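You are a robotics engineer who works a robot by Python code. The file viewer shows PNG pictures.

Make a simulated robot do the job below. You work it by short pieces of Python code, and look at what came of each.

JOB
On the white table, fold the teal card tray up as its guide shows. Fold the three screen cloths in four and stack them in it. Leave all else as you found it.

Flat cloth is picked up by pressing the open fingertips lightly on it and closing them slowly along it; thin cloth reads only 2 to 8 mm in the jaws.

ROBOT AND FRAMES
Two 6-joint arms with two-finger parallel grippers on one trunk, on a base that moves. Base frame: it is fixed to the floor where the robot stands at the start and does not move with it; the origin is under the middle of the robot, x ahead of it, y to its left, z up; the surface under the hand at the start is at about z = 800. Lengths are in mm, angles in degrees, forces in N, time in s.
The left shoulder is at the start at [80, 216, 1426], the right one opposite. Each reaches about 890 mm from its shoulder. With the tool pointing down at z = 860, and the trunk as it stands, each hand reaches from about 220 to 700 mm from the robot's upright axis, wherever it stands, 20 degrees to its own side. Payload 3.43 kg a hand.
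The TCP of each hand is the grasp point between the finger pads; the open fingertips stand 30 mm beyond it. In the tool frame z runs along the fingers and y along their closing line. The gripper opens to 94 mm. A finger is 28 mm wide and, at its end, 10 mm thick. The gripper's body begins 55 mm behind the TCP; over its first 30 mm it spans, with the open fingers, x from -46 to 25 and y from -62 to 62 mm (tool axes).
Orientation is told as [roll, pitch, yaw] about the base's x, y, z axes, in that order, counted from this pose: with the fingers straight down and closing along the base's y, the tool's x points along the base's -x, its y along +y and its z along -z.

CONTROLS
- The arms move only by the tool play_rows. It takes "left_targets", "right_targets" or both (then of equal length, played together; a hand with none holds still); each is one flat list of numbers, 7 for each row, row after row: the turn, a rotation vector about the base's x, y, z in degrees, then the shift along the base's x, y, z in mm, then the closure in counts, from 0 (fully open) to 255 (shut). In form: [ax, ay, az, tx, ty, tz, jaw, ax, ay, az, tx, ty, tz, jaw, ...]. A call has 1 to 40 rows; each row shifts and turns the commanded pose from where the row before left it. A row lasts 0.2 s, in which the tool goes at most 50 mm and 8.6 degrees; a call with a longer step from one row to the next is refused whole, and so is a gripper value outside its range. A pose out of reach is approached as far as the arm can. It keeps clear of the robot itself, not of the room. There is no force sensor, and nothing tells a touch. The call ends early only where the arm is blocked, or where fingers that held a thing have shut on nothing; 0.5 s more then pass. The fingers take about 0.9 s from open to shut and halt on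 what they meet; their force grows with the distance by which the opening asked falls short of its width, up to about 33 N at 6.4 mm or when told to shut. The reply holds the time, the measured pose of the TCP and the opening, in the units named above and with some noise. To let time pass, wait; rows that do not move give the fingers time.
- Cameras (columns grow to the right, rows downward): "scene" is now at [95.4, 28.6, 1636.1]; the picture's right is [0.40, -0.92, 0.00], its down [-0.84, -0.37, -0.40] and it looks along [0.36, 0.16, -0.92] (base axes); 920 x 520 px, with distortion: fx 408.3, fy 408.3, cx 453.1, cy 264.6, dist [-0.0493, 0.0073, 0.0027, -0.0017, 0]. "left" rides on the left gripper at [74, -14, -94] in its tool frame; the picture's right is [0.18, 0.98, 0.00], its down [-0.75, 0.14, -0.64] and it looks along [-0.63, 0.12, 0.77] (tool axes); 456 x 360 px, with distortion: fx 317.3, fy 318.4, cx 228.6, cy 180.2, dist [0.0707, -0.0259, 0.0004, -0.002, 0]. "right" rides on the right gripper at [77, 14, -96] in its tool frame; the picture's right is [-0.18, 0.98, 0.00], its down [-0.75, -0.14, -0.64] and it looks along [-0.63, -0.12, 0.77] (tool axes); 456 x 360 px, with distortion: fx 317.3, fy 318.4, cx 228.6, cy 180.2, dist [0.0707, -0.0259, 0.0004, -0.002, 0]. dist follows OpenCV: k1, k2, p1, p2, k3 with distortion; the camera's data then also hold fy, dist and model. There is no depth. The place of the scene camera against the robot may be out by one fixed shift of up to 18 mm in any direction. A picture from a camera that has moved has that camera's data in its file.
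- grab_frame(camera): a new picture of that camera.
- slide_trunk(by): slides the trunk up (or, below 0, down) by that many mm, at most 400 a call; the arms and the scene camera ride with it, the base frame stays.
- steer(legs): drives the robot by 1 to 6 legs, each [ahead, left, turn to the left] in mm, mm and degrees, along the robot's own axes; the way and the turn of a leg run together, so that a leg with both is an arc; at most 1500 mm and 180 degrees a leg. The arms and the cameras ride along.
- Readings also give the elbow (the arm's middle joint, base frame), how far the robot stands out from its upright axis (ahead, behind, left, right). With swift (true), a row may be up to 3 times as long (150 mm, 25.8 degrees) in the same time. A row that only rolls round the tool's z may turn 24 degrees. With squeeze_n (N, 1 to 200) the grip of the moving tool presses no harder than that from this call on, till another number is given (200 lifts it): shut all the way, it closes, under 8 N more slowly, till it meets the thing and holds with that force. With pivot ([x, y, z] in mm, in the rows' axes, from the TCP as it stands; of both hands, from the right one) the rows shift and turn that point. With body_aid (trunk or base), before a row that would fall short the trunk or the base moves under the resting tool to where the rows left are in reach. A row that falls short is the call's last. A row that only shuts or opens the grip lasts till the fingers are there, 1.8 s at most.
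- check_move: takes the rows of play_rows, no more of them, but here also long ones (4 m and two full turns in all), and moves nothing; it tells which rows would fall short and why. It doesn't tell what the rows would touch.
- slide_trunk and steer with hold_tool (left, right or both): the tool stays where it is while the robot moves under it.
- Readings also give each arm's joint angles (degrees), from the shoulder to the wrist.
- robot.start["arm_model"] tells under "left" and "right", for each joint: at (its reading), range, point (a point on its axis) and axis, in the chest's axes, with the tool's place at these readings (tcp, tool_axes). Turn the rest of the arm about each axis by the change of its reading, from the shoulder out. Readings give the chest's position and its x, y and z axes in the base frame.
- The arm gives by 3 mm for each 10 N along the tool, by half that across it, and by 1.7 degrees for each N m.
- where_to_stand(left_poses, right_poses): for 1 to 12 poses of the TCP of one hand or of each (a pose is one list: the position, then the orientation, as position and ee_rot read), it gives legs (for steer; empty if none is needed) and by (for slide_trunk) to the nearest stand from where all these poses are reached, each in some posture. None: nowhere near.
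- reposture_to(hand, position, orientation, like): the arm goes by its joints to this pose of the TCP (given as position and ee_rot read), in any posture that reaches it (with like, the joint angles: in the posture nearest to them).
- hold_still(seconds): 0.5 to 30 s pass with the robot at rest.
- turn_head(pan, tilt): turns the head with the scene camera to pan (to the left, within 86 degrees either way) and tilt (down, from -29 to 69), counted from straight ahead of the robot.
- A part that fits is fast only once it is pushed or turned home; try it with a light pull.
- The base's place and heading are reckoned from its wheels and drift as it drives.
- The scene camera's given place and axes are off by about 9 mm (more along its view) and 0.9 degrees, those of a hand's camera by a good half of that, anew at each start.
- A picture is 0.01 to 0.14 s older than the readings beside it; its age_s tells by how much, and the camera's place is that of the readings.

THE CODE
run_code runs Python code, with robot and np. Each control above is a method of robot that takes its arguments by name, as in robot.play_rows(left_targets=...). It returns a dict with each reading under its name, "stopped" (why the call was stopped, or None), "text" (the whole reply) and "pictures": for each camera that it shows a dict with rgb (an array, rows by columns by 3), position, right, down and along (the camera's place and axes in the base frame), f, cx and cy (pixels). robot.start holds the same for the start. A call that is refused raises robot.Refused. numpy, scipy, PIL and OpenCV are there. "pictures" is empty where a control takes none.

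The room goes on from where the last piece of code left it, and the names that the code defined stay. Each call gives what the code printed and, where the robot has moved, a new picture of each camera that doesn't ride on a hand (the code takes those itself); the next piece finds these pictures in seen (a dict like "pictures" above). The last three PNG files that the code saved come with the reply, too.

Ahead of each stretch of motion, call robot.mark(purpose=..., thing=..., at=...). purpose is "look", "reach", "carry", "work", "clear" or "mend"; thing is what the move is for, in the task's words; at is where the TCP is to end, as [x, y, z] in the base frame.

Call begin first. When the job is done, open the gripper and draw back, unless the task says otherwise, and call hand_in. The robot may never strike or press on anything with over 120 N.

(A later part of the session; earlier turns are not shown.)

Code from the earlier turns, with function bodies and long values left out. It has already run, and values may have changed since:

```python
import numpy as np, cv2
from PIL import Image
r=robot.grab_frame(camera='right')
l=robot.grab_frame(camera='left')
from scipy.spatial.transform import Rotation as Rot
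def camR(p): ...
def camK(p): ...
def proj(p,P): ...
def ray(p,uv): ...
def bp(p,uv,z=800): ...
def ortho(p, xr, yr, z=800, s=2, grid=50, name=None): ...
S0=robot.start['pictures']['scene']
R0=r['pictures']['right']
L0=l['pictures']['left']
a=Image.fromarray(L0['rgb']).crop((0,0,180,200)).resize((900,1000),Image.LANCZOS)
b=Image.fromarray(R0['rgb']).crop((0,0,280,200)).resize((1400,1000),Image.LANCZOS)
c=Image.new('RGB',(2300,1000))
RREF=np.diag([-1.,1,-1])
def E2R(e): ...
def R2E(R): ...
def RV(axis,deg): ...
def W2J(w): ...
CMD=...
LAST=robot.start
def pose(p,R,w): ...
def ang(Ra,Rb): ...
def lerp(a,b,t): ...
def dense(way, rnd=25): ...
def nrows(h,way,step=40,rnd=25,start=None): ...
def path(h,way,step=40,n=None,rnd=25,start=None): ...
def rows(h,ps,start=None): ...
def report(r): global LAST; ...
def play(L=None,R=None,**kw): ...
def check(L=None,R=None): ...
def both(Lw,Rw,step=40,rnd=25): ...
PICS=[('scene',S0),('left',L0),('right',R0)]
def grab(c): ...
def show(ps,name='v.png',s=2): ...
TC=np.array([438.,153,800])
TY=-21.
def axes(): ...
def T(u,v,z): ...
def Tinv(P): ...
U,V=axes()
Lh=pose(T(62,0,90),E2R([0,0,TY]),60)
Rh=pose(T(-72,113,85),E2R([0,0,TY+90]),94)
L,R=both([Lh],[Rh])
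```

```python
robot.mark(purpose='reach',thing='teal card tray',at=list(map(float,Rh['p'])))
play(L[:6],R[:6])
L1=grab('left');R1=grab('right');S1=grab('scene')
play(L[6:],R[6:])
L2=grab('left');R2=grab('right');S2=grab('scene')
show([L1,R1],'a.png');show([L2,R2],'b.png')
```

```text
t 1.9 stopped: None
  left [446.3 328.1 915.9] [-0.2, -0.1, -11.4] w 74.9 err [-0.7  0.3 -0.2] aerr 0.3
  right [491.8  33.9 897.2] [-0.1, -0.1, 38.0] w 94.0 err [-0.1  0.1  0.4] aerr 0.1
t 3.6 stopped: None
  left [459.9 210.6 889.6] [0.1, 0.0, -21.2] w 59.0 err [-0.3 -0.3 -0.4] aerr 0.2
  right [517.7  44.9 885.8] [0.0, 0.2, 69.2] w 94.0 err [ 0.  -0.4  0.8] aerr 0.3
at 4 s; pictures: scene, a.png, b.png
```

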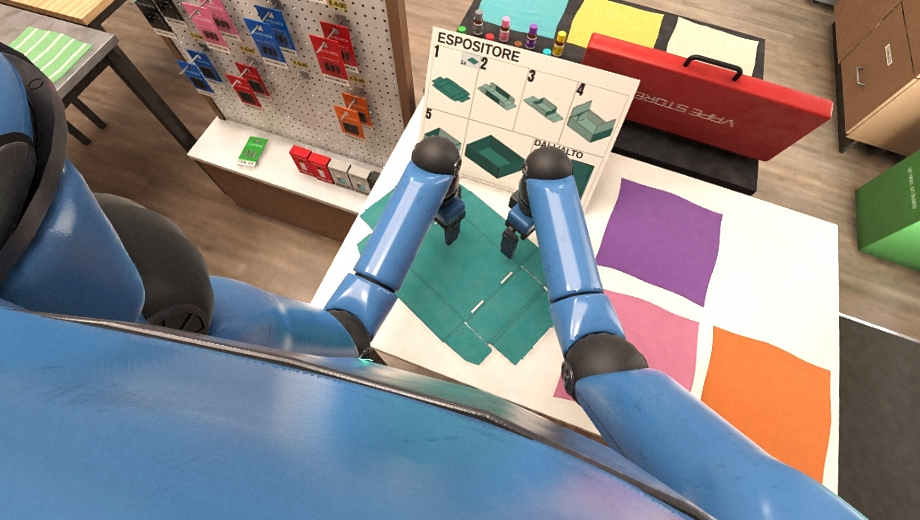

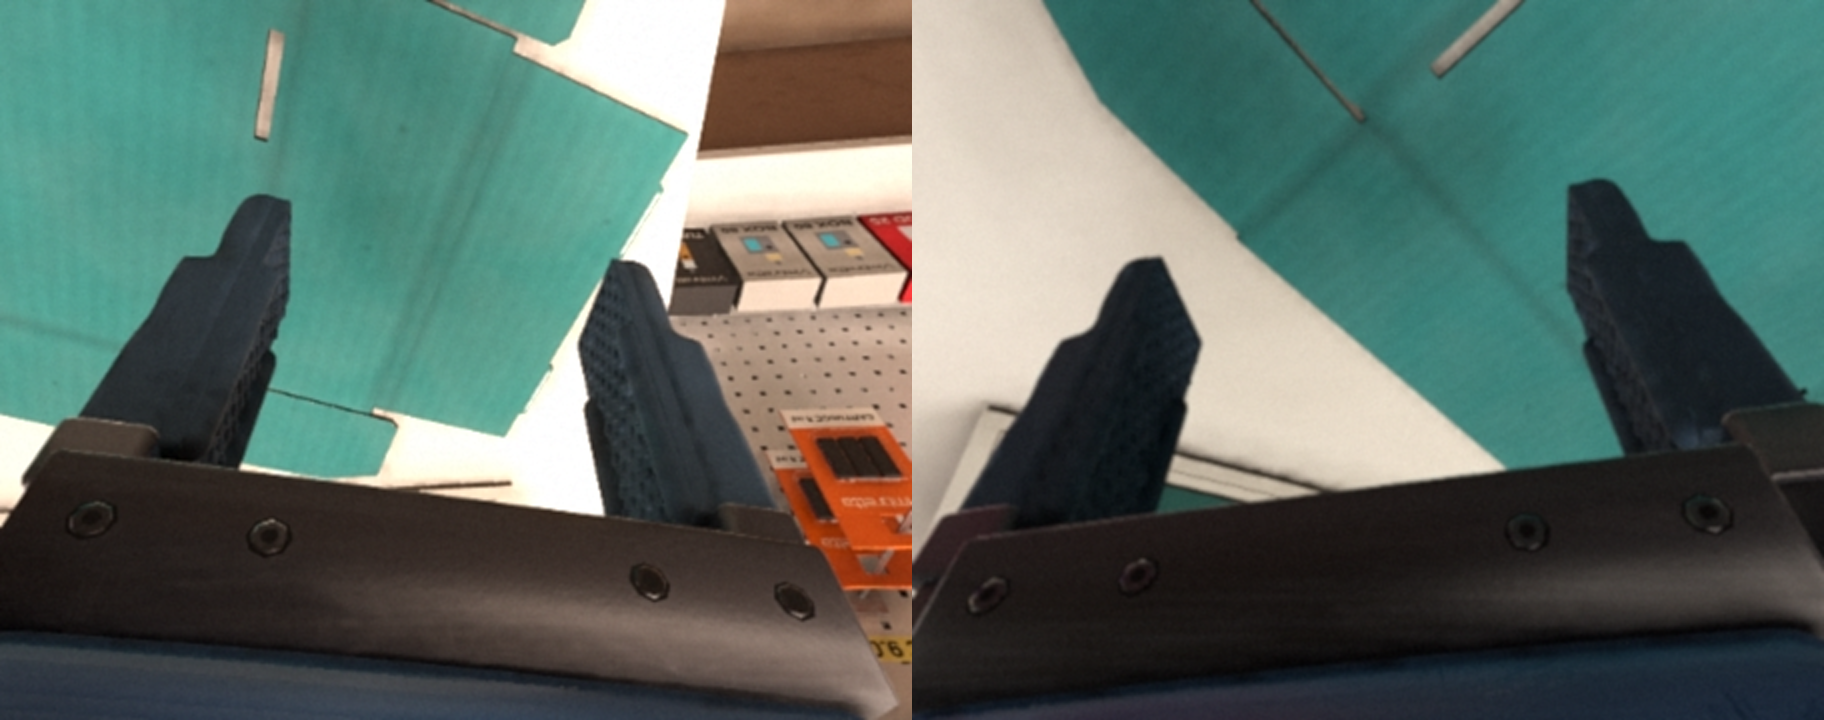

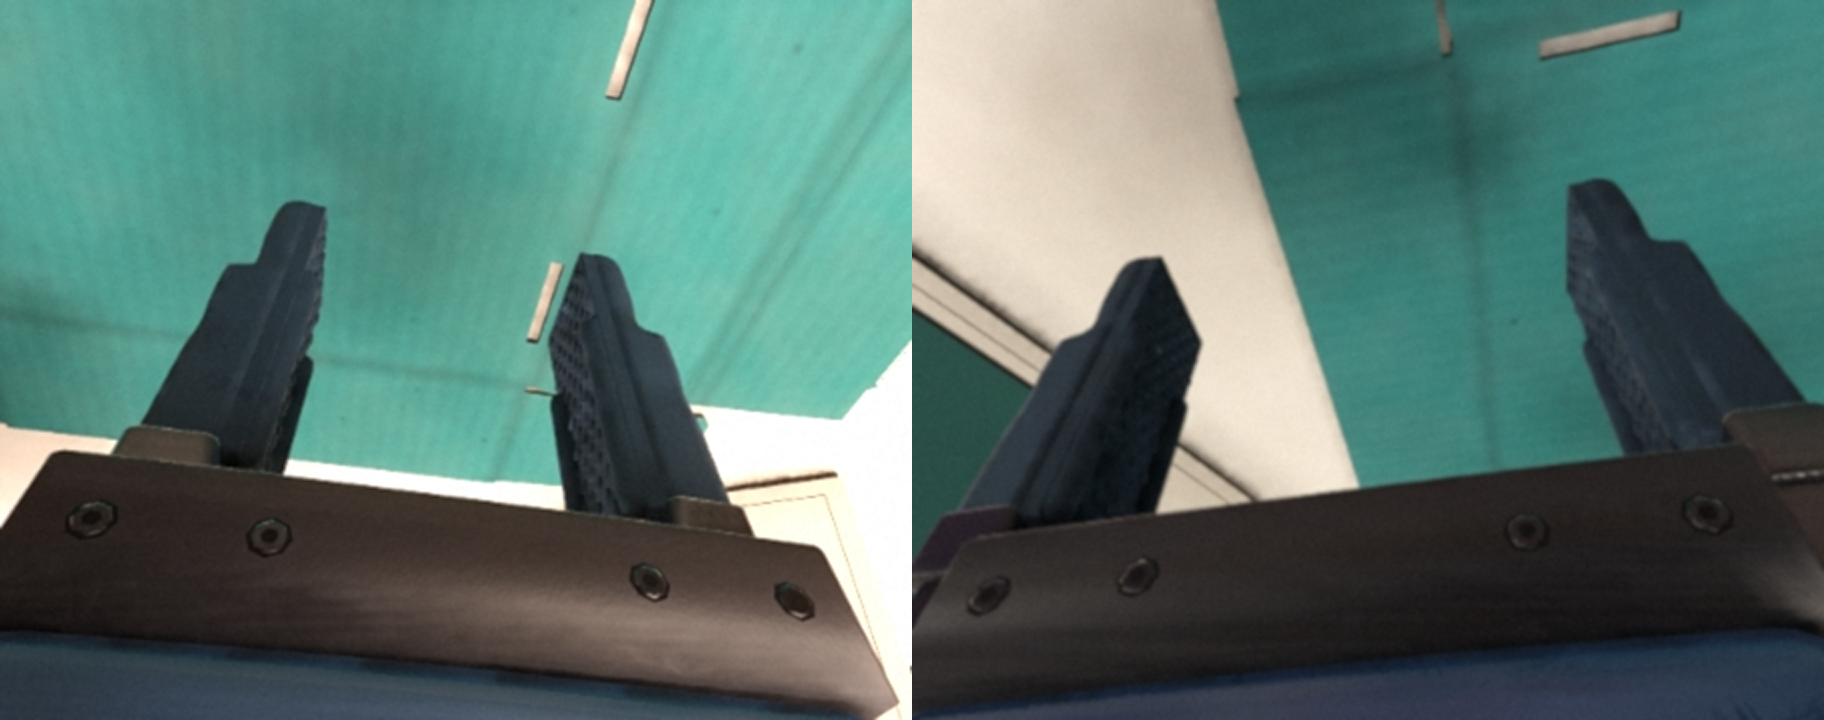

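```python
from scipy.optimize import least_squares
from scipy.ndimage import map_coordinates
def corr(p,c):
    q=dict(p); Rc=camR(p)  # rows: axes
    Rn=(Rc.T@Rot.from_rotvec(np.radians(c[3:6])).as_matrix()).T
    q['position']=np.array(p['position'])+np.array(c[:3])@Rc
    q['right'],q['down'],q['along']=Rn; return q
P0=dict(cx=438,cy=153,yaw=-21,z=802,t=1.8,a=109,b=89.5,H=63,E=80,g1=1.5,g2=2,b1=88,He=63,b2=84,Hi=70,sv1=28,sv2=63,su1=101,su2=106,
        wN=2,wF=2,eNL=0,eNR=0,eFL=0,eFR=0,oL=2,oR=2,iL=0,iR=0)
def blank_edges(P):
    # list of (A,B,outward,normal) in tray coords, top surface z=0
    E=[]; a,b=P['a'],P['b']; Z=np.array([0,0,1.])
    def add(f,pts,outs,n):
        for (p,q),o in zip(pts,outs):
            A=f(*p);B=f(*q); O=f(p[0]+o[0],p[1]+o[1])-A; E.append((A,B,O,n))
    for sv,k in((-1,'N'),(1,'F')):
        th=np.radians(P['w'+k]); d=np.array([0,sv*np.cos(th),np.sin(th)]); n=np.array([0,-sv*np.sin(th),np.cos(th)])
        f=lambda u,s:np.array([u,sv*b,0])+s*d
        add(f,[((-a,P['H']),(a,P['H']))],[(0,1)],n)
        for su,m in((1,'L'),(-1,'R')):
            ph=np.radians(P['e'+k+m]); e=np.array([su,0,0])*np.cos(ph)+n*np.sin(ph)
            g=lambda l,s:f(su*a,s)+l*e
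            add(g,[((3,P['H']-P['g2']),(50,P['H']-P['g2'])),((P['E'],8),(P['E'],40)),((66,P['g1']),(73,P['g1']))],[(0,1),(1,0),(0,-1)],n)
    for su,m in((1,'L'),(-1,'R')):
        th=np.radians(P['o'+m]); d=np.array([su*np.cos(th),0,np.sin(th)]); t2=th+np.radians(P['i'+m]); d2=np.array([su*np.cos(t2),0,np.sin(t2)])
        f=lambda s,v:np.array([su*a,v,0])+P['He']*d+s*d2
        Hi=P['Hi'];b2=P['b2']
        add(f,[((20,b2),(Hi,b2)),((20,-b2),(Hi,-b2)),((Hi,b2),(Hi,66)),((Hi,-b2),(Hi,-66)),((Hi,-25),(Hi,25))],[(0,1),(0,-1),(1,0),(1,0),(1,0)],Z)
        for sv in(-1,1):
            f=lambda u,v:np.array([su*u,sv*v,0.])
            u1,u2,v1,v2=P['su1'],P['su2'],P['sv1'],P['sv2']
            add(f,[((u1,v1),(u1,v2)),((u2,v1),(u2,v2)),((u1+.5,v1),(u2-.5,v1)),((u1+.5,v2),(u2-.5,v2))],[(1,0),(-1,0),(0,1),(0,-1)],Z)
    return E
def t2w(P,X):
    y=np.radians(P['yaw']); M=np.array([[-np.sin(y),np.cos(y),0],[np.cos(y),np.sin(y),0],[0,0,1]])
    return np.array(X)@M+np.array([P['cx'],P['cy'],P['z']])
def samples(P,counts=None):
    E=blank_edges(P)
    if counts is None: counts=[max(1,int(np.linalg.norm(B-A)/6)) for A,B,_,_ in E]
    X=[];D=[];O=[];N=[]
    for (A,B,o,n),c in zip(E,counts):
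        for t in (np.arange(c)+1)/(c+1): X.append(A+t*(B-A));D.append((B-A)/np.linalg.norm(B-A));O.append(o);N.append(n)
    X,D,O,N=map(np.array,(X,D,O,N))
    return t2w(P,X),t2w(P,X-N*P['t']),t2w(P,X+D),t2w(P,X+O),counts
CAL={c:np.zeros(6) for c in('scene','left','right')}
CAL['scene']=np.array([0,0,0,0,0,0.])
def draw_blank(c,p,P,s=2):
    q=corr(p,CAL[c]); im=cv2.resize(p['rgb'],None,fx=s,fy=s,interpolation=cv2.INTER_CUBIC)
    uv=proj(q,samples(P)[0])
    for u in uv:
        if u[0]>-100: cv2.circle(im,tuple(np.round((u+.5)*s-.5).astype(int)),1,(255,0,0),-1)
    return im
# manual points first (2x pixel coords / crops)
def fp(P,name):
    a,b=P['a'],P['b']
    k=name.split()
    su={'L':1,'R':-1}[k[1]]; sv={'F':1,'N':-1}[k[2]]
    if k[0]=='si': X=[su*(P['su1']+P['su2'])/2,sv*P['sv1'],0]
    if k[0]=='so': X=[su*(P['su1']+P['su2'])/2,sv*P['sv2'],0]
    if k[0]=='c': X=[su*a,sv*b,0]
    if k[0]=='w':
        th=np.radians(P['w'+k[2]]); X=[su*a,sv*(b+P['H']*np.cos(th)),P['H']*np.sin(th)]
    if k[0]=='i':
        th=np.radians(P['o'+k[1]]);t2=th+np.radians(P['i'+k[1]]); X=[su*(a+P['He']*np.cos(th)+P['Hi']*np.cos(t2)),sv*P['b2'],P['He']*np.sin(th)+P['Hi']*np.sin(t2)]
    return t2w(P,X)
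h=lambda x,y:((x+.5)/2-.5,(y+.5)/2-.5)
sc=lambda x,y:(330+(x+.5)/5-.5,150+(y+.5)/5-.5)
OBS=[('scene',S0,{'so L F':sc(581,320),'si L F':sc(526,368),'si L N':sc(435,448),'so L N':sc(377,497),'si R F':sc(856,665),'si R N':sc(766,754),'so R N':sc(709,810),'c L F':sc(612,283),'c L N':sc(328,527),'c R N':sc(673,860),'w L F':sc(702,205),'w L N':sc(226,621),'w R N':sc(570,962),'i L F':sc(405,125),'i L N':sc(150,327),'i R N':sc(927,1076)}),
('right',R0,{'si R F':h(539,10),'so R F':h(512,130),'c R F':h(486,196),'w R F':h(457,329),'i R F':h(83,104)}),
('right',R1,{'so R F':h(525,73),'c R F':h(451,120),'w R F':h(325,237)}),
('right',R2,{'so R F':h(629,50),'si R F':h(767,20),'c R F':h(535,55),'w R F':h(323,98)}),
('left',L0,{'i L N':h(290,111)}),
('left',L1,{'so L N':h(276,30),'si L N':h(261,139),'i L N':h(688,133),'i L F':h(505,437)}),
('left',L2,{'si L N':h(613,98),'si L F':h(556,263),'so L F':h(533,342),'c L F':h(527,389),'i L F':h(843,419)})]
def toolpt(rd,hand,X): return np.array(rd[hand+'_position'])+np.array(X)@E2R(rd[hand+'_ee_rot']).T
# nominal camera in the tool frame, from the start pictures
NOM={}
for hand,pp,pos in(('left',L0,[74,-14,-94]),('right',R0,[77,14,-96])):
    Rt=E2R(robot.start[hand+'_ee_rot']); q=dict(pp); q['position']=(pp['position']-np.array(robot.start[hand+'_position']))@Rt
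    for k in('right','down','along'): q[k]=pp[k]@Rt
    NOM[hand]=q; print(hand,q['position'])
    print(proj(q,[[14,-47,30],[-14,-47,30],[14,47,30],[-14,47,30]])*2+.5)
FT={'right':[((14,-47,30),h(247,257)),((-14,-47,30),h(288,345)),((14,47,30),h(657,187)),((-14,47,30),h(657,290))],
    'left':[((14,-47,30),h(247,194)),((-14,-47,30),h(247,290)),((14,47,30),h(650,267)),((-14,47,30),h(611,352))]}
keys=list(P0)
sig={k:(20 if k in('cx','cy','z') else 5) for k in keys}; sig['t']=.7
def unpack(x):
    P=dict(zip(keys,x[:len(keys)])); c=x[len(keys):]; return P,{'scene':c[:6],'left':c[6:12],'right':c[12:18]}
def prior(P,C):
    r=[(P[k]-P0[k])/sig[k] for k in keys]
    r+=list(C['scene']/np.array([8,8,10,.7,.7,.7]))+list(C['left']/np.array([3,3,4,.4,.4,.4]))+list(C['right']/np.array([3,3,4,.4,.4,.4]))
    for hd in FT:
        q=corr(NOM[hd],C[hd])
        for X,uv in FT[hd]: r+=list((proj(q,X)[0]-uv)/2.5)
    return r
def res(x):
    P,C=unpack(x); r=prior(P,C)
    for c,p,o in OBS:
        q=corr(p,C[c])
        for n,uv in o.items(): r+=list((proj(q,fp(P,n))[0]-uv)/(.4 if c=='scene' else .9))
    return np.array(r)
x0=np.r_[[P0[k] for k in keys],np.zeros(18)]
sol=least_squares(res,x0); P,CAL=unpack(sol.x); sd=np.sqrt(np.diag(np.linalg.inv(sol.jac.T@sol.jac)))
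print({k:(round(P[k],1),round(s,1)) for k,s in zip(keys,sd)}); print({k:np.round(v,2) for k,v in CAL.items()}); print(np.sqrt(np.mean(sol.fun**2)))
Image.fromarray(np.vstack([np.hstack([draw_blank('left',p,P) for p in(L1,L2)]),np.hstack([draw_blank('right',p,P) for p in(R0,R2)])])).save('a.png')
```

```text
left [ 75.4 -14.9 -94.7]
[[245.74747637 171.71269376]
 [249.42575745 286.53128712]
 [680.61477773 248.2081625 ]
 [634.34654828 345.79778426]]
right [ 76.   14.2 -96.5]
[[238.8082932  244.17498831]
 [284.12015505 341.49411811]
 [668.9200354  170.68424395]
 [664.96749235 284.08629339]]
{'cx': (np.float64(435.7), np.float64(0.4)), 'cy': (np.float64(156.6), np.float64(0.4)), 'yaw': (np.float64(-20.4), np.float64(0.2)), 'z': (np.float64(798.6), np.float64(1.0)), 't': (np.float64(1.8), np.float64(0.7)), 'a': (np.float64(105.9), np.float64(0.4)), 'b': (np.float64(88.5), np.float64(0.4)), 'H': (np.float64(60.5), np.float64(0.6)), 'E': (np.float64(80.0), np.float64(5.0)), 'g1': (np.float64(1.5), np.float64(5.0)), 'g2': (np.float64(2.0), np.float64(5.0)), 'b1': (np.float64(88.0), np.float64(5.0)), 'He': (np.float64(63.3), np.float64(3.5)), 'b2': (np.float64(80.6), np.float64(0.4)), 'Hi': (np.float64(70.3), np.float64(3.5)), 'sv1': (np.float64(28.1), np.float64(0.3)), 'sv2': (np.float64(63.5), np.float64(0.3)), 'su1': (np.float64(99.3), np.float64(3.6)), 'su2': (np.float64(104.3), np.float64(3.6)), 'wN': (np.float64(-2.5), np.float64(2.1)), 'wF': (np.float64(-0.3), np.float64(1.1)), 'eNL': (np.float64(0.0), np.float64(5.0)), 'eNR': (np.float64(-0.0), np.float64(5.0)), 'eFL': (np.float64(0.0), np.float64(5.0)), 'eFR': (np.float64(0.0), np.float64(5.0)), 'oL': (np.float64(0.1), np.float64(2.4)), 'oR': (np.float64(0.4), np.float64(2.4)), 'iL': (np.float64(-0.9), np.float64(4.4)),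 'iR': (np.float64(-0.9), np.float64(4.4))}
{'scene': array([ 3.54, -0.32, 15.9 , -0.64,  0.31, -1.09]), 'left': array([  3.75,  -1.38, -10.85,   0.15,  -0.  ,  -0.53]), 'right': array([ 0.23, -1.29, -6.68, -0.02, -0.02,  0.05])}
0.5485438823436644
at 4 s; pictures: a.png
```

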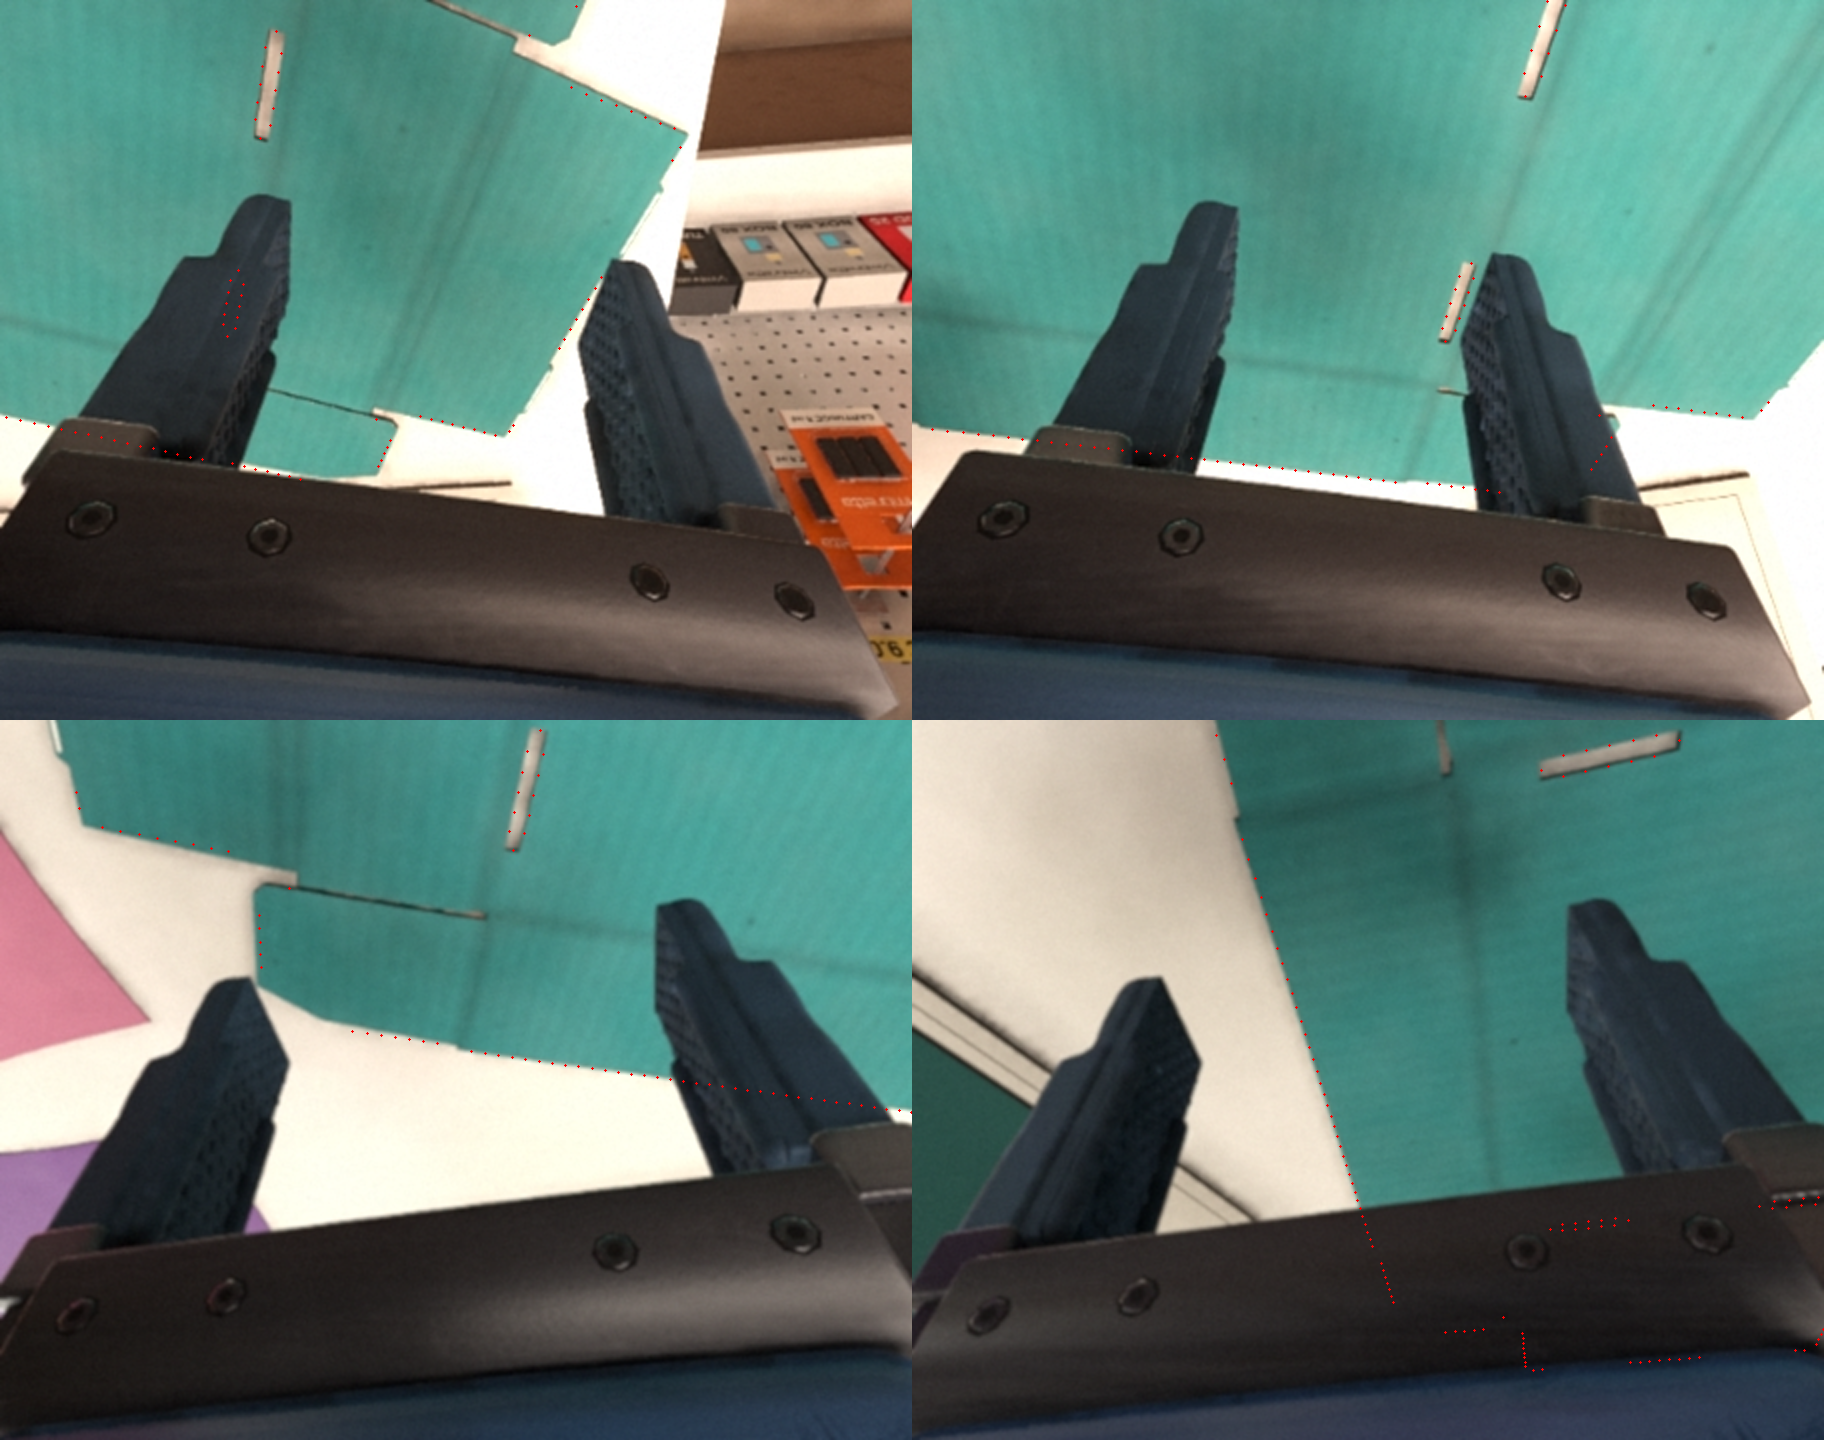

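```python
TC=np.array([P['cx'],P['cy'],800.]); TY=P['yaw']; U,V=axes()
def tip_pose(tip,R,w,side):
    # pose such that the pad's tip edge (centre) of finger on tool side (+1/-1 in y) is at tip
    return pose(np.array(tip)-R@np.array([0,side*w/2,30.]),R,w)
def tip_of(r,hand,side):
    return np.array(r[hand+'_position'])+E2R(r[hand+'_ee_rot'])@np.array([0,side*r[hand+'_width']/2,30.])
RL=E2R([0,0,TY]); RR=E2R([0,0,TY+90])
print(RR[:,1]@V)
Rq=tip_pose(T(-78,154,8),RV(U,2)@RR,94,-1)
print('inner tip',Tinv(Rq['p']+Rq['R']@np.array([0,47,30.])))
Lw=[pose(T(50,0,40),RL,84)]
L,R=both(Lw,[Rq],step=25)
L+=path('left',[pose(T(50,0,26),RL,84)],n=3,start=L[-1])
robot.mark(purpose='reach',thing='teal card tray',at=list(map(float,Rq['p'])))
r=play(L,R)
L3=grab('left');R3=grab('right')
Image.fromarray(np.hstack([draw_blank('left',L3,P),draw_blank('right',R3,P)])).save('a.png')
```

```text
-0.9999999999999999
inner tip [-78.          60.05726226  11.28055269]
t 5.8 stopped: None
  left [452.2 203.4 832.7] [0.0, 0.1, -20.3] w 83.9 err [-0.9 -0.   6.7] aerr 0.1
  right [509.3  45.1 840.7] [1.5, -0.1, 69.7] w 94.0 err [-0.5 -0.7  1.1] aerr 0.5
at 6 s; pictures: scene, a.png
```

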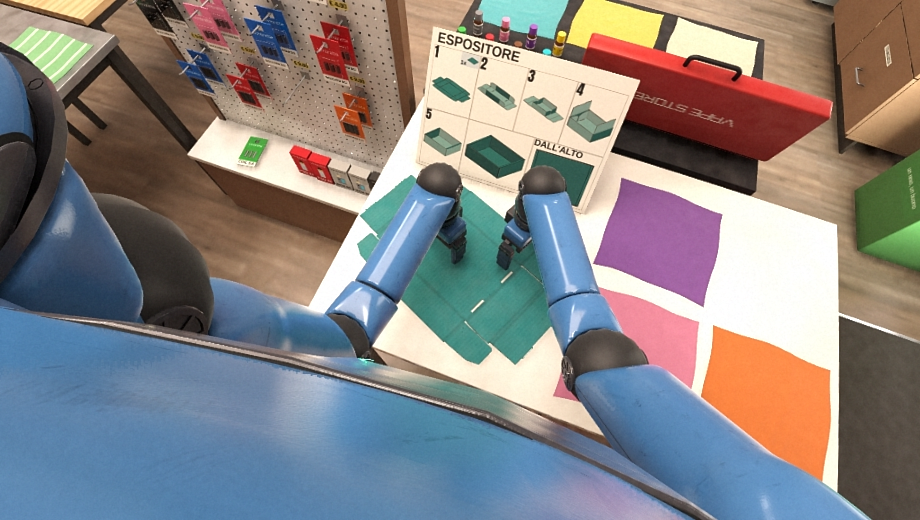

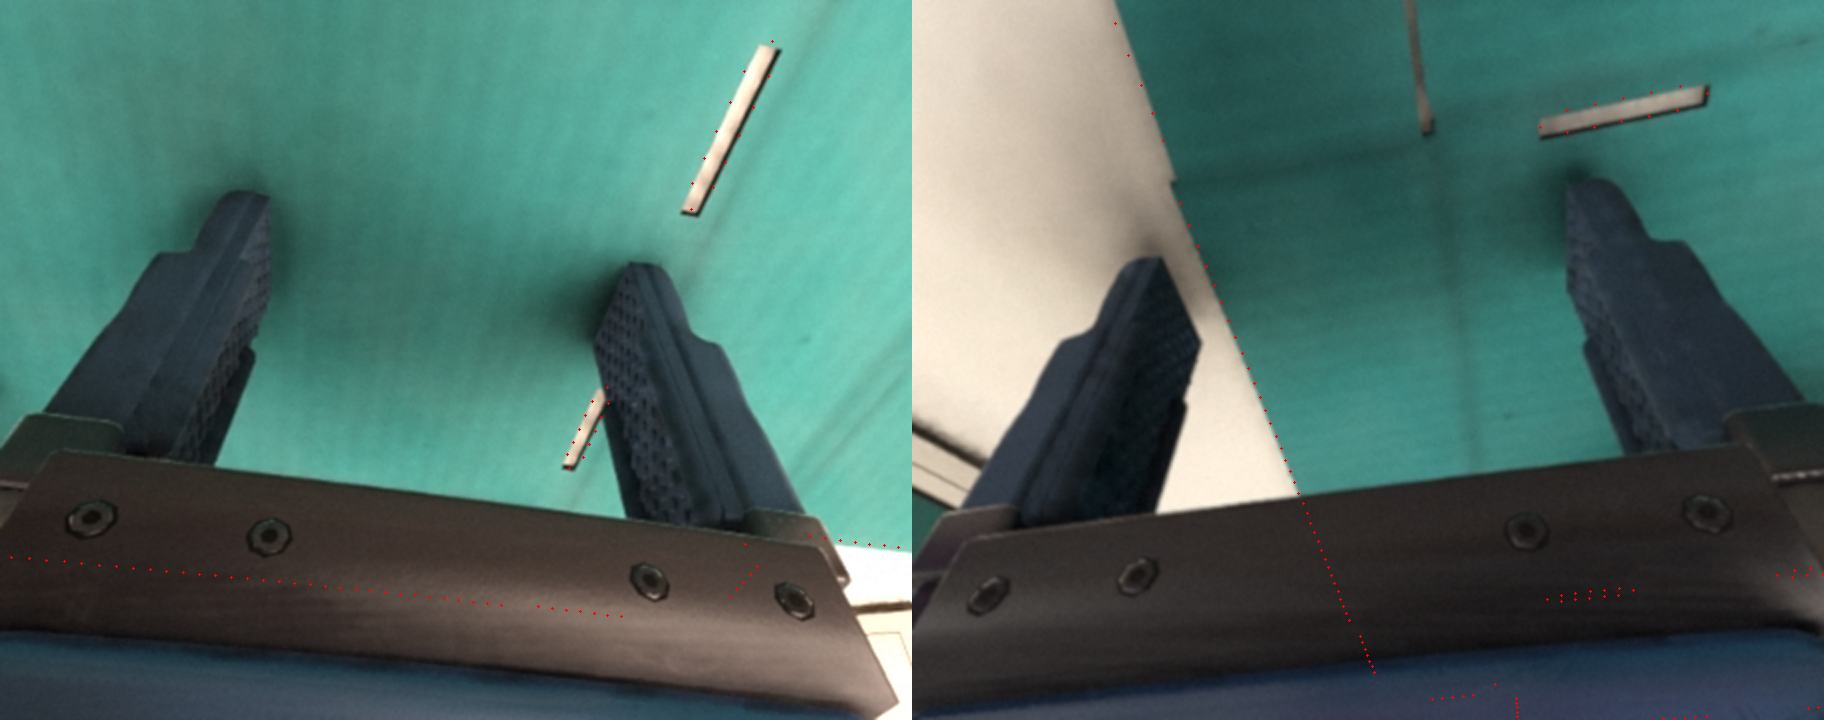

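```python
def grabn(c,n=4):
    ps=[robot.grab_frame(camera=c)['pictures'][c] for _ in range(n)]
    q=dict(ps[0]); q['rgb']=np.mean([p['rgb'] for p in ps],0).round().astype(np.uint8)
    q['position']=np.mean([p['position'] for p in ps],0)
    M=np.mean([camR(p) for p in ps],0); u_,_,vt=np.linalg.svd(M); q['right'],q['down'],q['along']=u_@vt
    q['sd']=np.std([p['position'] for p in ps],0); PICS.append((c,q)); return q
x=robot.grab_frame(camera='right'); print(x.keys())
R3=grabn('right',6);L3=grabn('left',6); print(R3['sd'],L3['sd'])
for hand,pos,ax in(('left',[74,-14,-94],None),('right',[77,14,-96],None)): print(hand,NOM[hand]['position'],camR(NOM[hand]))
OBS+=[('left',L3,{'so L N':h(770,46),'si L N':h(690,214),'so L F':h(568,468)}),('right',R3,{'so R F':h(628,129),'si R F':h(797,95),'c R F':h(515,134),'w R F':h(259,182)})]
P0['z']=802.5; sig['z']=.7
keys2=keys
def res(x):
    P,C=unpack(x); fl,fw,fy=x[-3:]
    r=[(P[k]-P0[k])/sig[k] for k in keys]
    r+=list(C['scene']/np.array([6,6,10,.6,.6,.6]))+list(C['left']/np.array([3,3,5,.4,.4,.4]))+list(C['right']/np.array([3,3,5,.4,.4,.4]))
    r+=[(fl-30)/1.5,(fw-14)/1.5,(fy-47)/1.]
    for hd in FT:
        q=corr(NOM[hd],C[hd])
        for X,uv in FT[hd]: r+=list((proj(q,[np.sign(X[0])*fw,np.sign(X[1])*fy,fl])[0]-uv)/2.)
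    for c,p,o in OBS:
        q=corr(p,C[c])
        for n,uv in o.items(): r+=list((proj(q,fp(P,n))[0]-uv)/(.4 if c=='scene' else 1.2))
    return np.array(r)
x0=np.r_[[P0[k] for k in keys],np.zeros(18),30,14,47]
sol=least_squares(res,x0); P,CAL=unpack(sol.x); sd=np.sqrt(np.diag(np.linalg.inv(sol.jac.T@sol.jac)))
print({k:(float(round(P[k],1)),float(round(s,1))) for k,s in zip(keys,sd)}); print({k:np.round(v,2) for k,v in CAL.items()},sol.x[-3:]); print(np.sqrt(np.mean(sol.fun**2)))
a=Image.fromarray(R3['rgb']).crop((60,60,220,260)).resize((800,1000),Image.LANCZOS)
b=Image.fromarray(L3['rgb']).crop((260,10,420,210)).resize((800,1000),Image.LANCZOS)
Image.fromarray(np.hstack([a,b])).save('a.png')
```

```text
dict_keys(['stopped', 'text', 'taken', 'pictures'])
[5.68434189e-14 0.00000000e+00 0.00000000e+00] [0. 0. 0.]
left [ 75.4 -14.9 -94.7] [[ 1.857e-01  9.826e-01 -1.000e-04]
 [-7.539e-01  1.424e-01 -6.414e-01]
 [-6.303e-01  1.192e-01  7.672e-01]]
right [ 76.   14.2 -96.5] [[-1.822e-01  9.832e-01  3.000e-04]
 [-7.537e-01 -1.393e-01 -6.422e-01]
 [-6.315e-01 -1.173e-01  7.665e-01]]
{'cx': (435.5, 0.5), 'cy': (156.5, 0.3), 'yaw': (-20.4, 0.2), 'z': (802.0, 0.6), 't': (1.8, 0.7), 'a': (105.9, 0.4), 'b': (88.5, 0.4), 'H': (60.3, 0.6), 'E': (80.0, 5.0), 'g1': (1.5, 5.0), 'g2': (2.0, 5.0), 'b1': (88.0, 5.0), 'He': (63.2, 3.5), 'b2': (80.5, 0.4), 'Hi': (70.3, 3.5), 'sv1': (28.2, 0.3), 'sv2': (63.5, 0.3), 'su1': (99.3, 3.6), 'su2': (104.3, 3.6), 'wN': (-2.7, 2.1), 'wF': (-0.3, 1.1), 'eNL': (0.0, 5.0), 'eNR': (0.0, 5.0), 'eFL': (0.0, 5.0), 'eFR': (-0.0, 5.0), 'oL': (0.2, 2.4), 'oR': (0.2, 2.4), 'iL': (-0.8, 4.4), 'iR': (-1.1, 4.4)}
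{'scene': array([ 3.69, -0.09, 13.55, -0.55,  0.3 , -1.08]), 'left': array([  3.94,  -0.91, -13.87,  -0.21,  -0.08,  -0.55]), 'right': array([ 0.67, -0.7 , -9.07, -0.31, -0.12,  0.09])} [28.74456957 13.46034933 47.71844573]
0.5130127238343387
at 6 s; pictures: a.png
```

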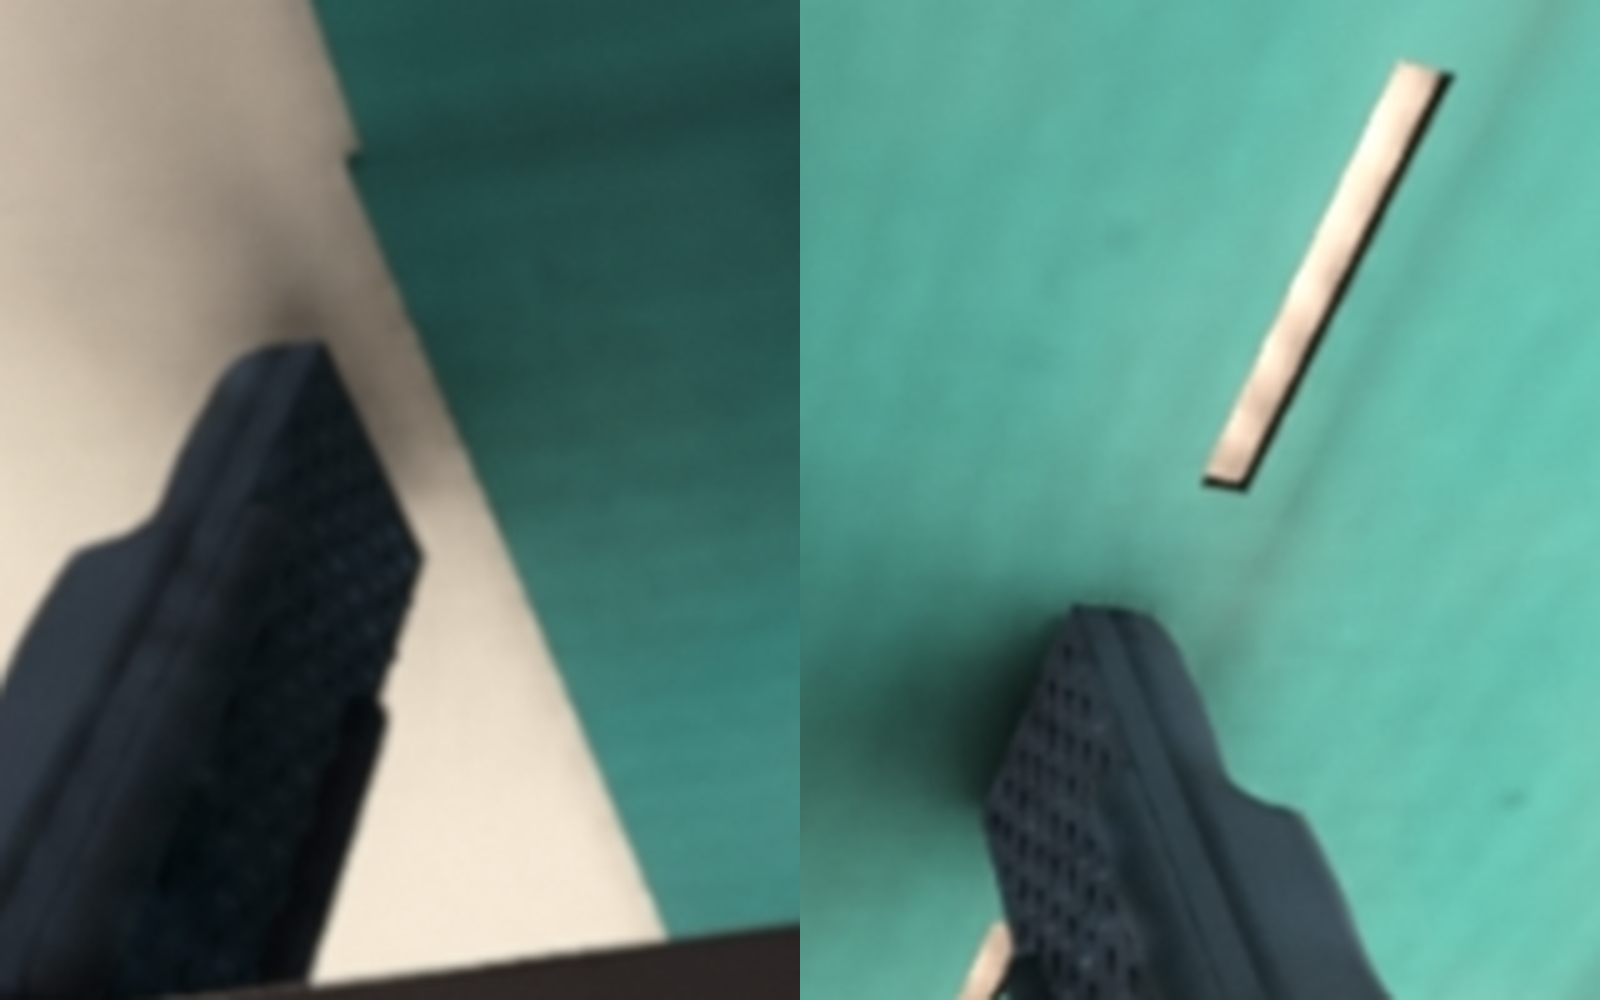

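```python
TC=np.array([P['cx'],P['cy'],800.]); TY=P['yaw']; U,V=axes()
NOMS={'left':[],'right':[]}
def addnom(hand,p,rd):
    Rt=E2R(rd[hand+'_ee_rot']); NOMS[hand].append(((p['position']-np.array(rd[hand+'_position']))@Rt,camR(p)@Rt))
addnom('left',L0,robot.start);addnom('right',R0,robot.start);addnom('left',L3,LAST);addnom('right',R3,LAST);addnom('left',L2,{'left_position':[459.9,210.6,889.6],'left_ee_rot':[.1,0,-21.2]});addnom('right',R2,{'right_position':[517.7,44.9,885.8],'right_ee_rot':[0,.2,69.2]})
def true_pose(hand,p):
    t=np.mean([a for a,_ in NOMS[hand]],0); M=np.mean([b for _,b in NOMS[hand]],0); u_,_,vt=np.linalg.svd(M); M=u_@vt
    Rt=camR(p).T@M; return p['position']-Rt@t,Rt
def look(hand,n=2,side=None):
    p=grabn(hand,n); addnom(hand,p,LAST); tp,Rt=true_pose(hand,p)
    s='%s tcp(uvz) %s err %s'%(hand,np.round(Tinv(tp),1),np.round(Tinv(tp)-Tinv(CMD[hand]['p']),1))
    if side: s+=' tip %s'%np.round(Tinv(tp+Rt@np.array([0,side*LAST[hand+'_width']/2,30])),1)
    print(s); return p
Rt=RV(U,2)@RR
robot.mark(purpose='work',thing='teal card tray',at=list(map(float,tip_pose(T(-78,145.8,-1.2),Rt,94,-1)['p'])))
r=play(R=[tip_pose(T(-78,v,z),Rt,94,-1) for v,z in[(153,3),(152,-1),(150,-1.5),(148,-1.5),(146,-1.5)]])
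R4=look('right',side=-1);L4=look('left')
show([L4,R4],'a.png')
```

```text
t 7.2 stopped: None
  left [452.3 203.3 832.7] [0.0, 0.2, -20.3] w 83.9 err [-0.8 -0.1  6.7] aerr 0.2
  right [504.5  47.4 832.1] [1.8, -0.2, 69.7] w 94.0 err [ 2.3 -1.1  2. ] aerr 0.3
right tcp(uvz) [-78.4 102.9  32.1] err [-0.4  2.8  2. ] tip [-78.2 148.9   0.7]
left tcp(uvz) [49.7 -0.5 32.7] err [-0.4 -0.6  6.7]
at 7 s; pictures: scene, a.png
```

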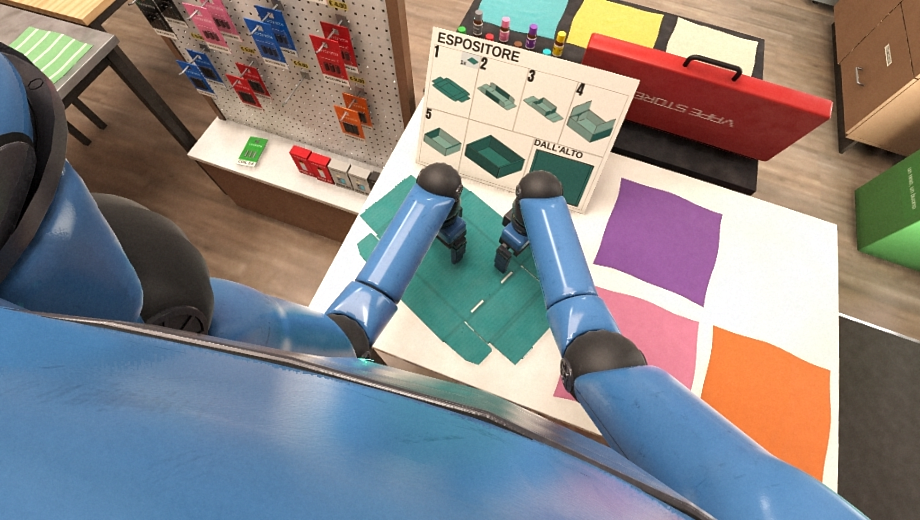

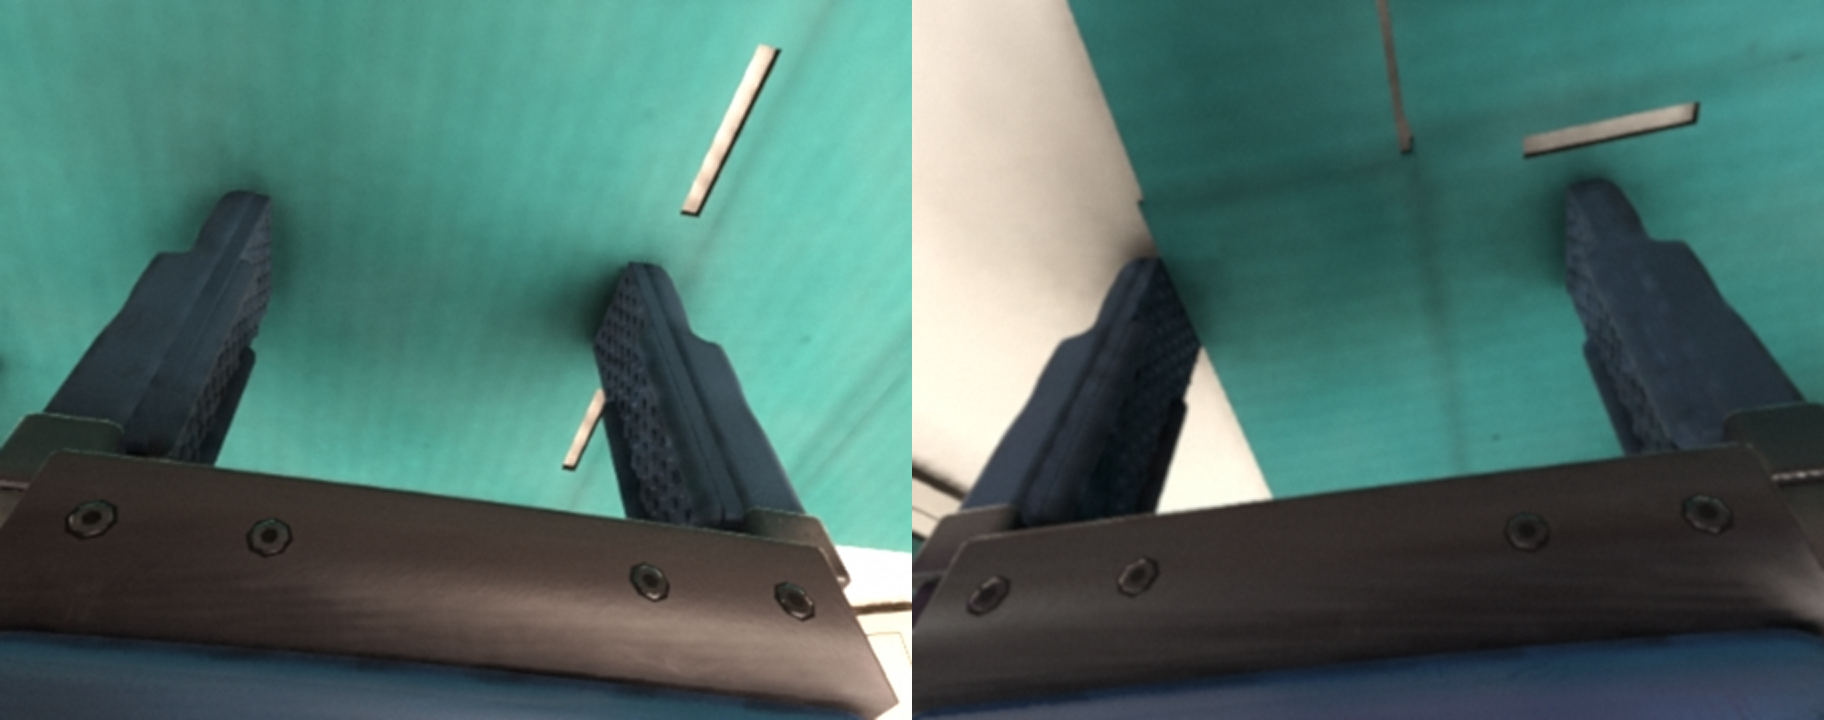

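```python
def arc(th,r,b=88.5,sv=1,u=-78,dz=0.5): 
    return T(u,sv*(b+r*np.cos(np.radians(th))),dz+r*np.sin(np.radians(th)))
ps=[tip_pose(arc(th,57.3),Rt,94,-1) for th in (1,3,6,10,15,20,26,32)]
robot.mark(purpose='work',thing='teal card tray',at=list(map(float,ps[-1]['p'])))
r=play(R=ps)
R5=look('right',side=-1);L5=look('left')
show([L5,R5],'a.png')
```

```text
t 9.2 stopped: None
  left [452.1 203.3 832.7] [0.0, 0.1, -20.5] w 83.9 err [-1.  -0.1  6.7] aerr 0.2
  right [494.   50.9 863. ] [1.9, -0.1, 69.7] w 94.0 err [ 0.2 -0.7  0.5] aerr 0.2
right tcp(uvz) [-78.7  91.6  63. ] err [-0.7  0.4  0.6] tip [-78.6 137.6  31.5]
left tcp(uvz) [49.6 -0.7 32.7] err [-0.5 -0.8  6.7]
at 9 s; pictures: scene, a.png
```

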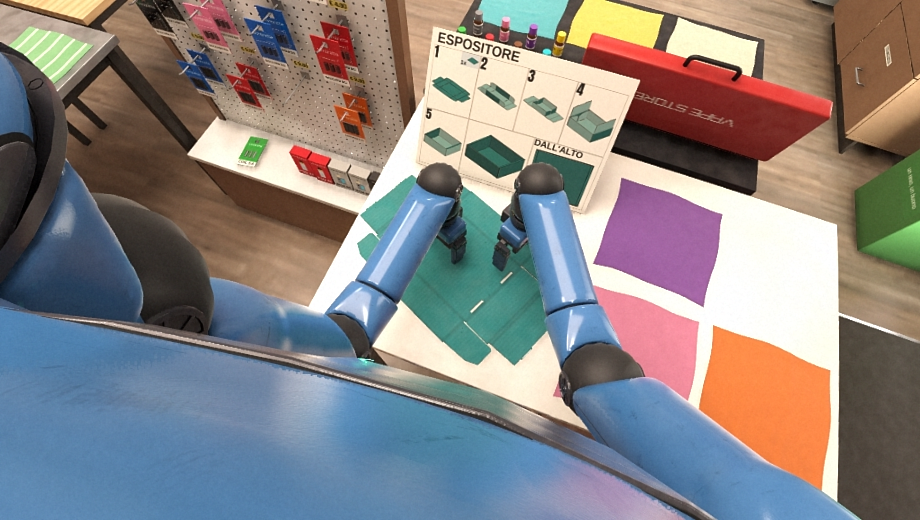

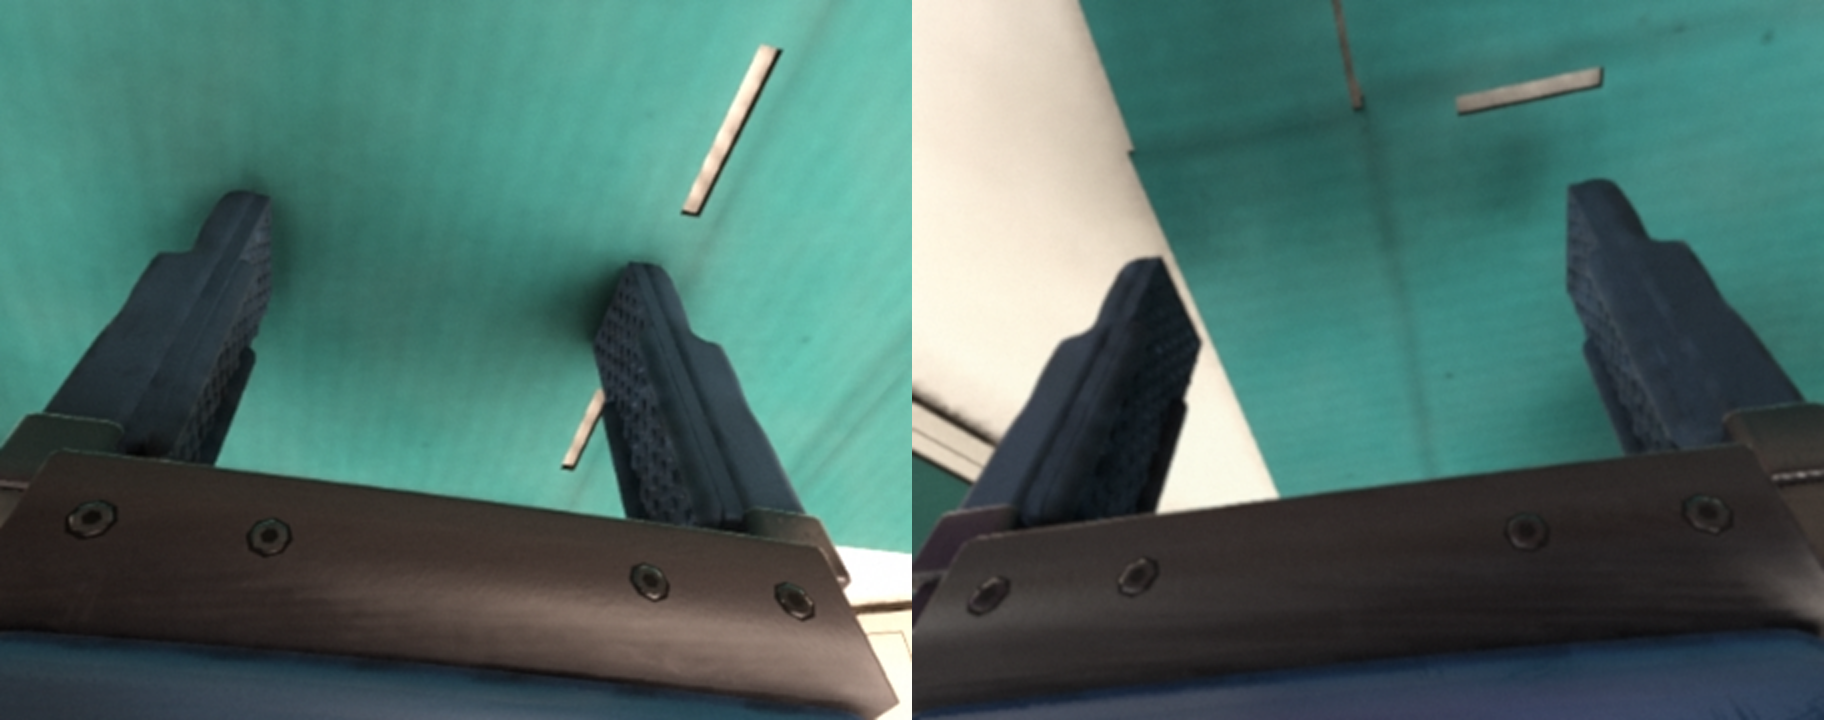

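```python
for p in (L3,L4,L5): print(np.round(Tinv(true_pose('left',p)[0]),2), np.round(R2E(true_pose('left',p)[1]),2))
for p in (R3,R4,R5): print(np.round(Tinv(true_pose('right',p)[0]),2), np.round(R2E(true_pose('right',p)[1]),2))
def edge_pts(p,rowsy,x0,x1):
    out=[]
    for y in rowsy:
        f=p['rgb'][y,x0:x1,0].astype(float); g=np.diff(cv2.GaussianBlur(f[None],(0,0),1)[0]); i=np.argmin(g); w=-g[max(i-3,0):i+4]; w=np.clip(w,0,None)
        out.append((x0+max(i-3,0)+.5+(w*np.arange(len(w))).sum()/w.sum(),y))
    return np.array(out)
for nm,p in(('R2',R2),('R3',R3),('R4',R4),('R5',R5)):
    e=np.r_[edge_pts(p,[106,112,118],100 if nm!='R2' else 140,200),edge_pts(p,[200,215,230],150,240)]
    print(nm,np.round(Tinv(bp(corr(p,CAL['right']),e,802.3))[:,:2],1).tolist())
a=Image.fromarray(R4['rgb']).crop((90,90,190,215)).resize((800,1000),Image.LANCZOS)
a=np.clip((np.array(a)/255.)**.6*255,0,255).astype(np.uint8)
b=Image.fromarray(R3['rgb']).crop((90,90,190,215)).resize((800,1000),Image.LANCZOS)
b=np.clip((np.array(b)/255.)**.6*255,0,255).astype(np.uint8)
Image.fromarray(np.hstack([b,a])).save('a.png')
```

```text
[49.77 -0.55 32.66] [ 2.000e-02  8.000e-02 -2.029e+01]
[49.73 -0.46 32.74] [ 2.00e-02  1.70e-01 -2.03e+01]
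[49.65 -0.7  32.72] [ 1.000e-02  1.100e-01 -2.048e+01]
[-78.69 107.96  40.7 ] [ 1.51 -0.11 69.7 ]
[-78.36 102.89  32.13] [ 1.79 -0.17 69.72]
[-78.68  91.58  63.05] [ 1.89 -0.12 69.66]
R2 [[-70.9, 149.5], [-66.6, 149.4], [-62.2, 149.5], [13.5, 149.3], [31.2, 149.3], [50.6, 149.3]]
R3 [[-98.4, 149.2], [-95.2, 149.3], [-91.9, 149.2], [-34.9, 149.2], [-21.5, 149.2], [-6.9, 149.1]]
R4 [[-103.6, 149.3], [-100.6, 149.5], [-97.5, 149.5], [-44.3, 149.4], [-31.7, 149.4], [-18.0, 149.3]]
R5 [[-90.0, 148.0], [-86.3, 148.1], [-82.5, 148.2], [-17.0, 148.5], [-1.5, 148.7], [15.3, 148.7]]
at 9 s; pictures: a.png
```

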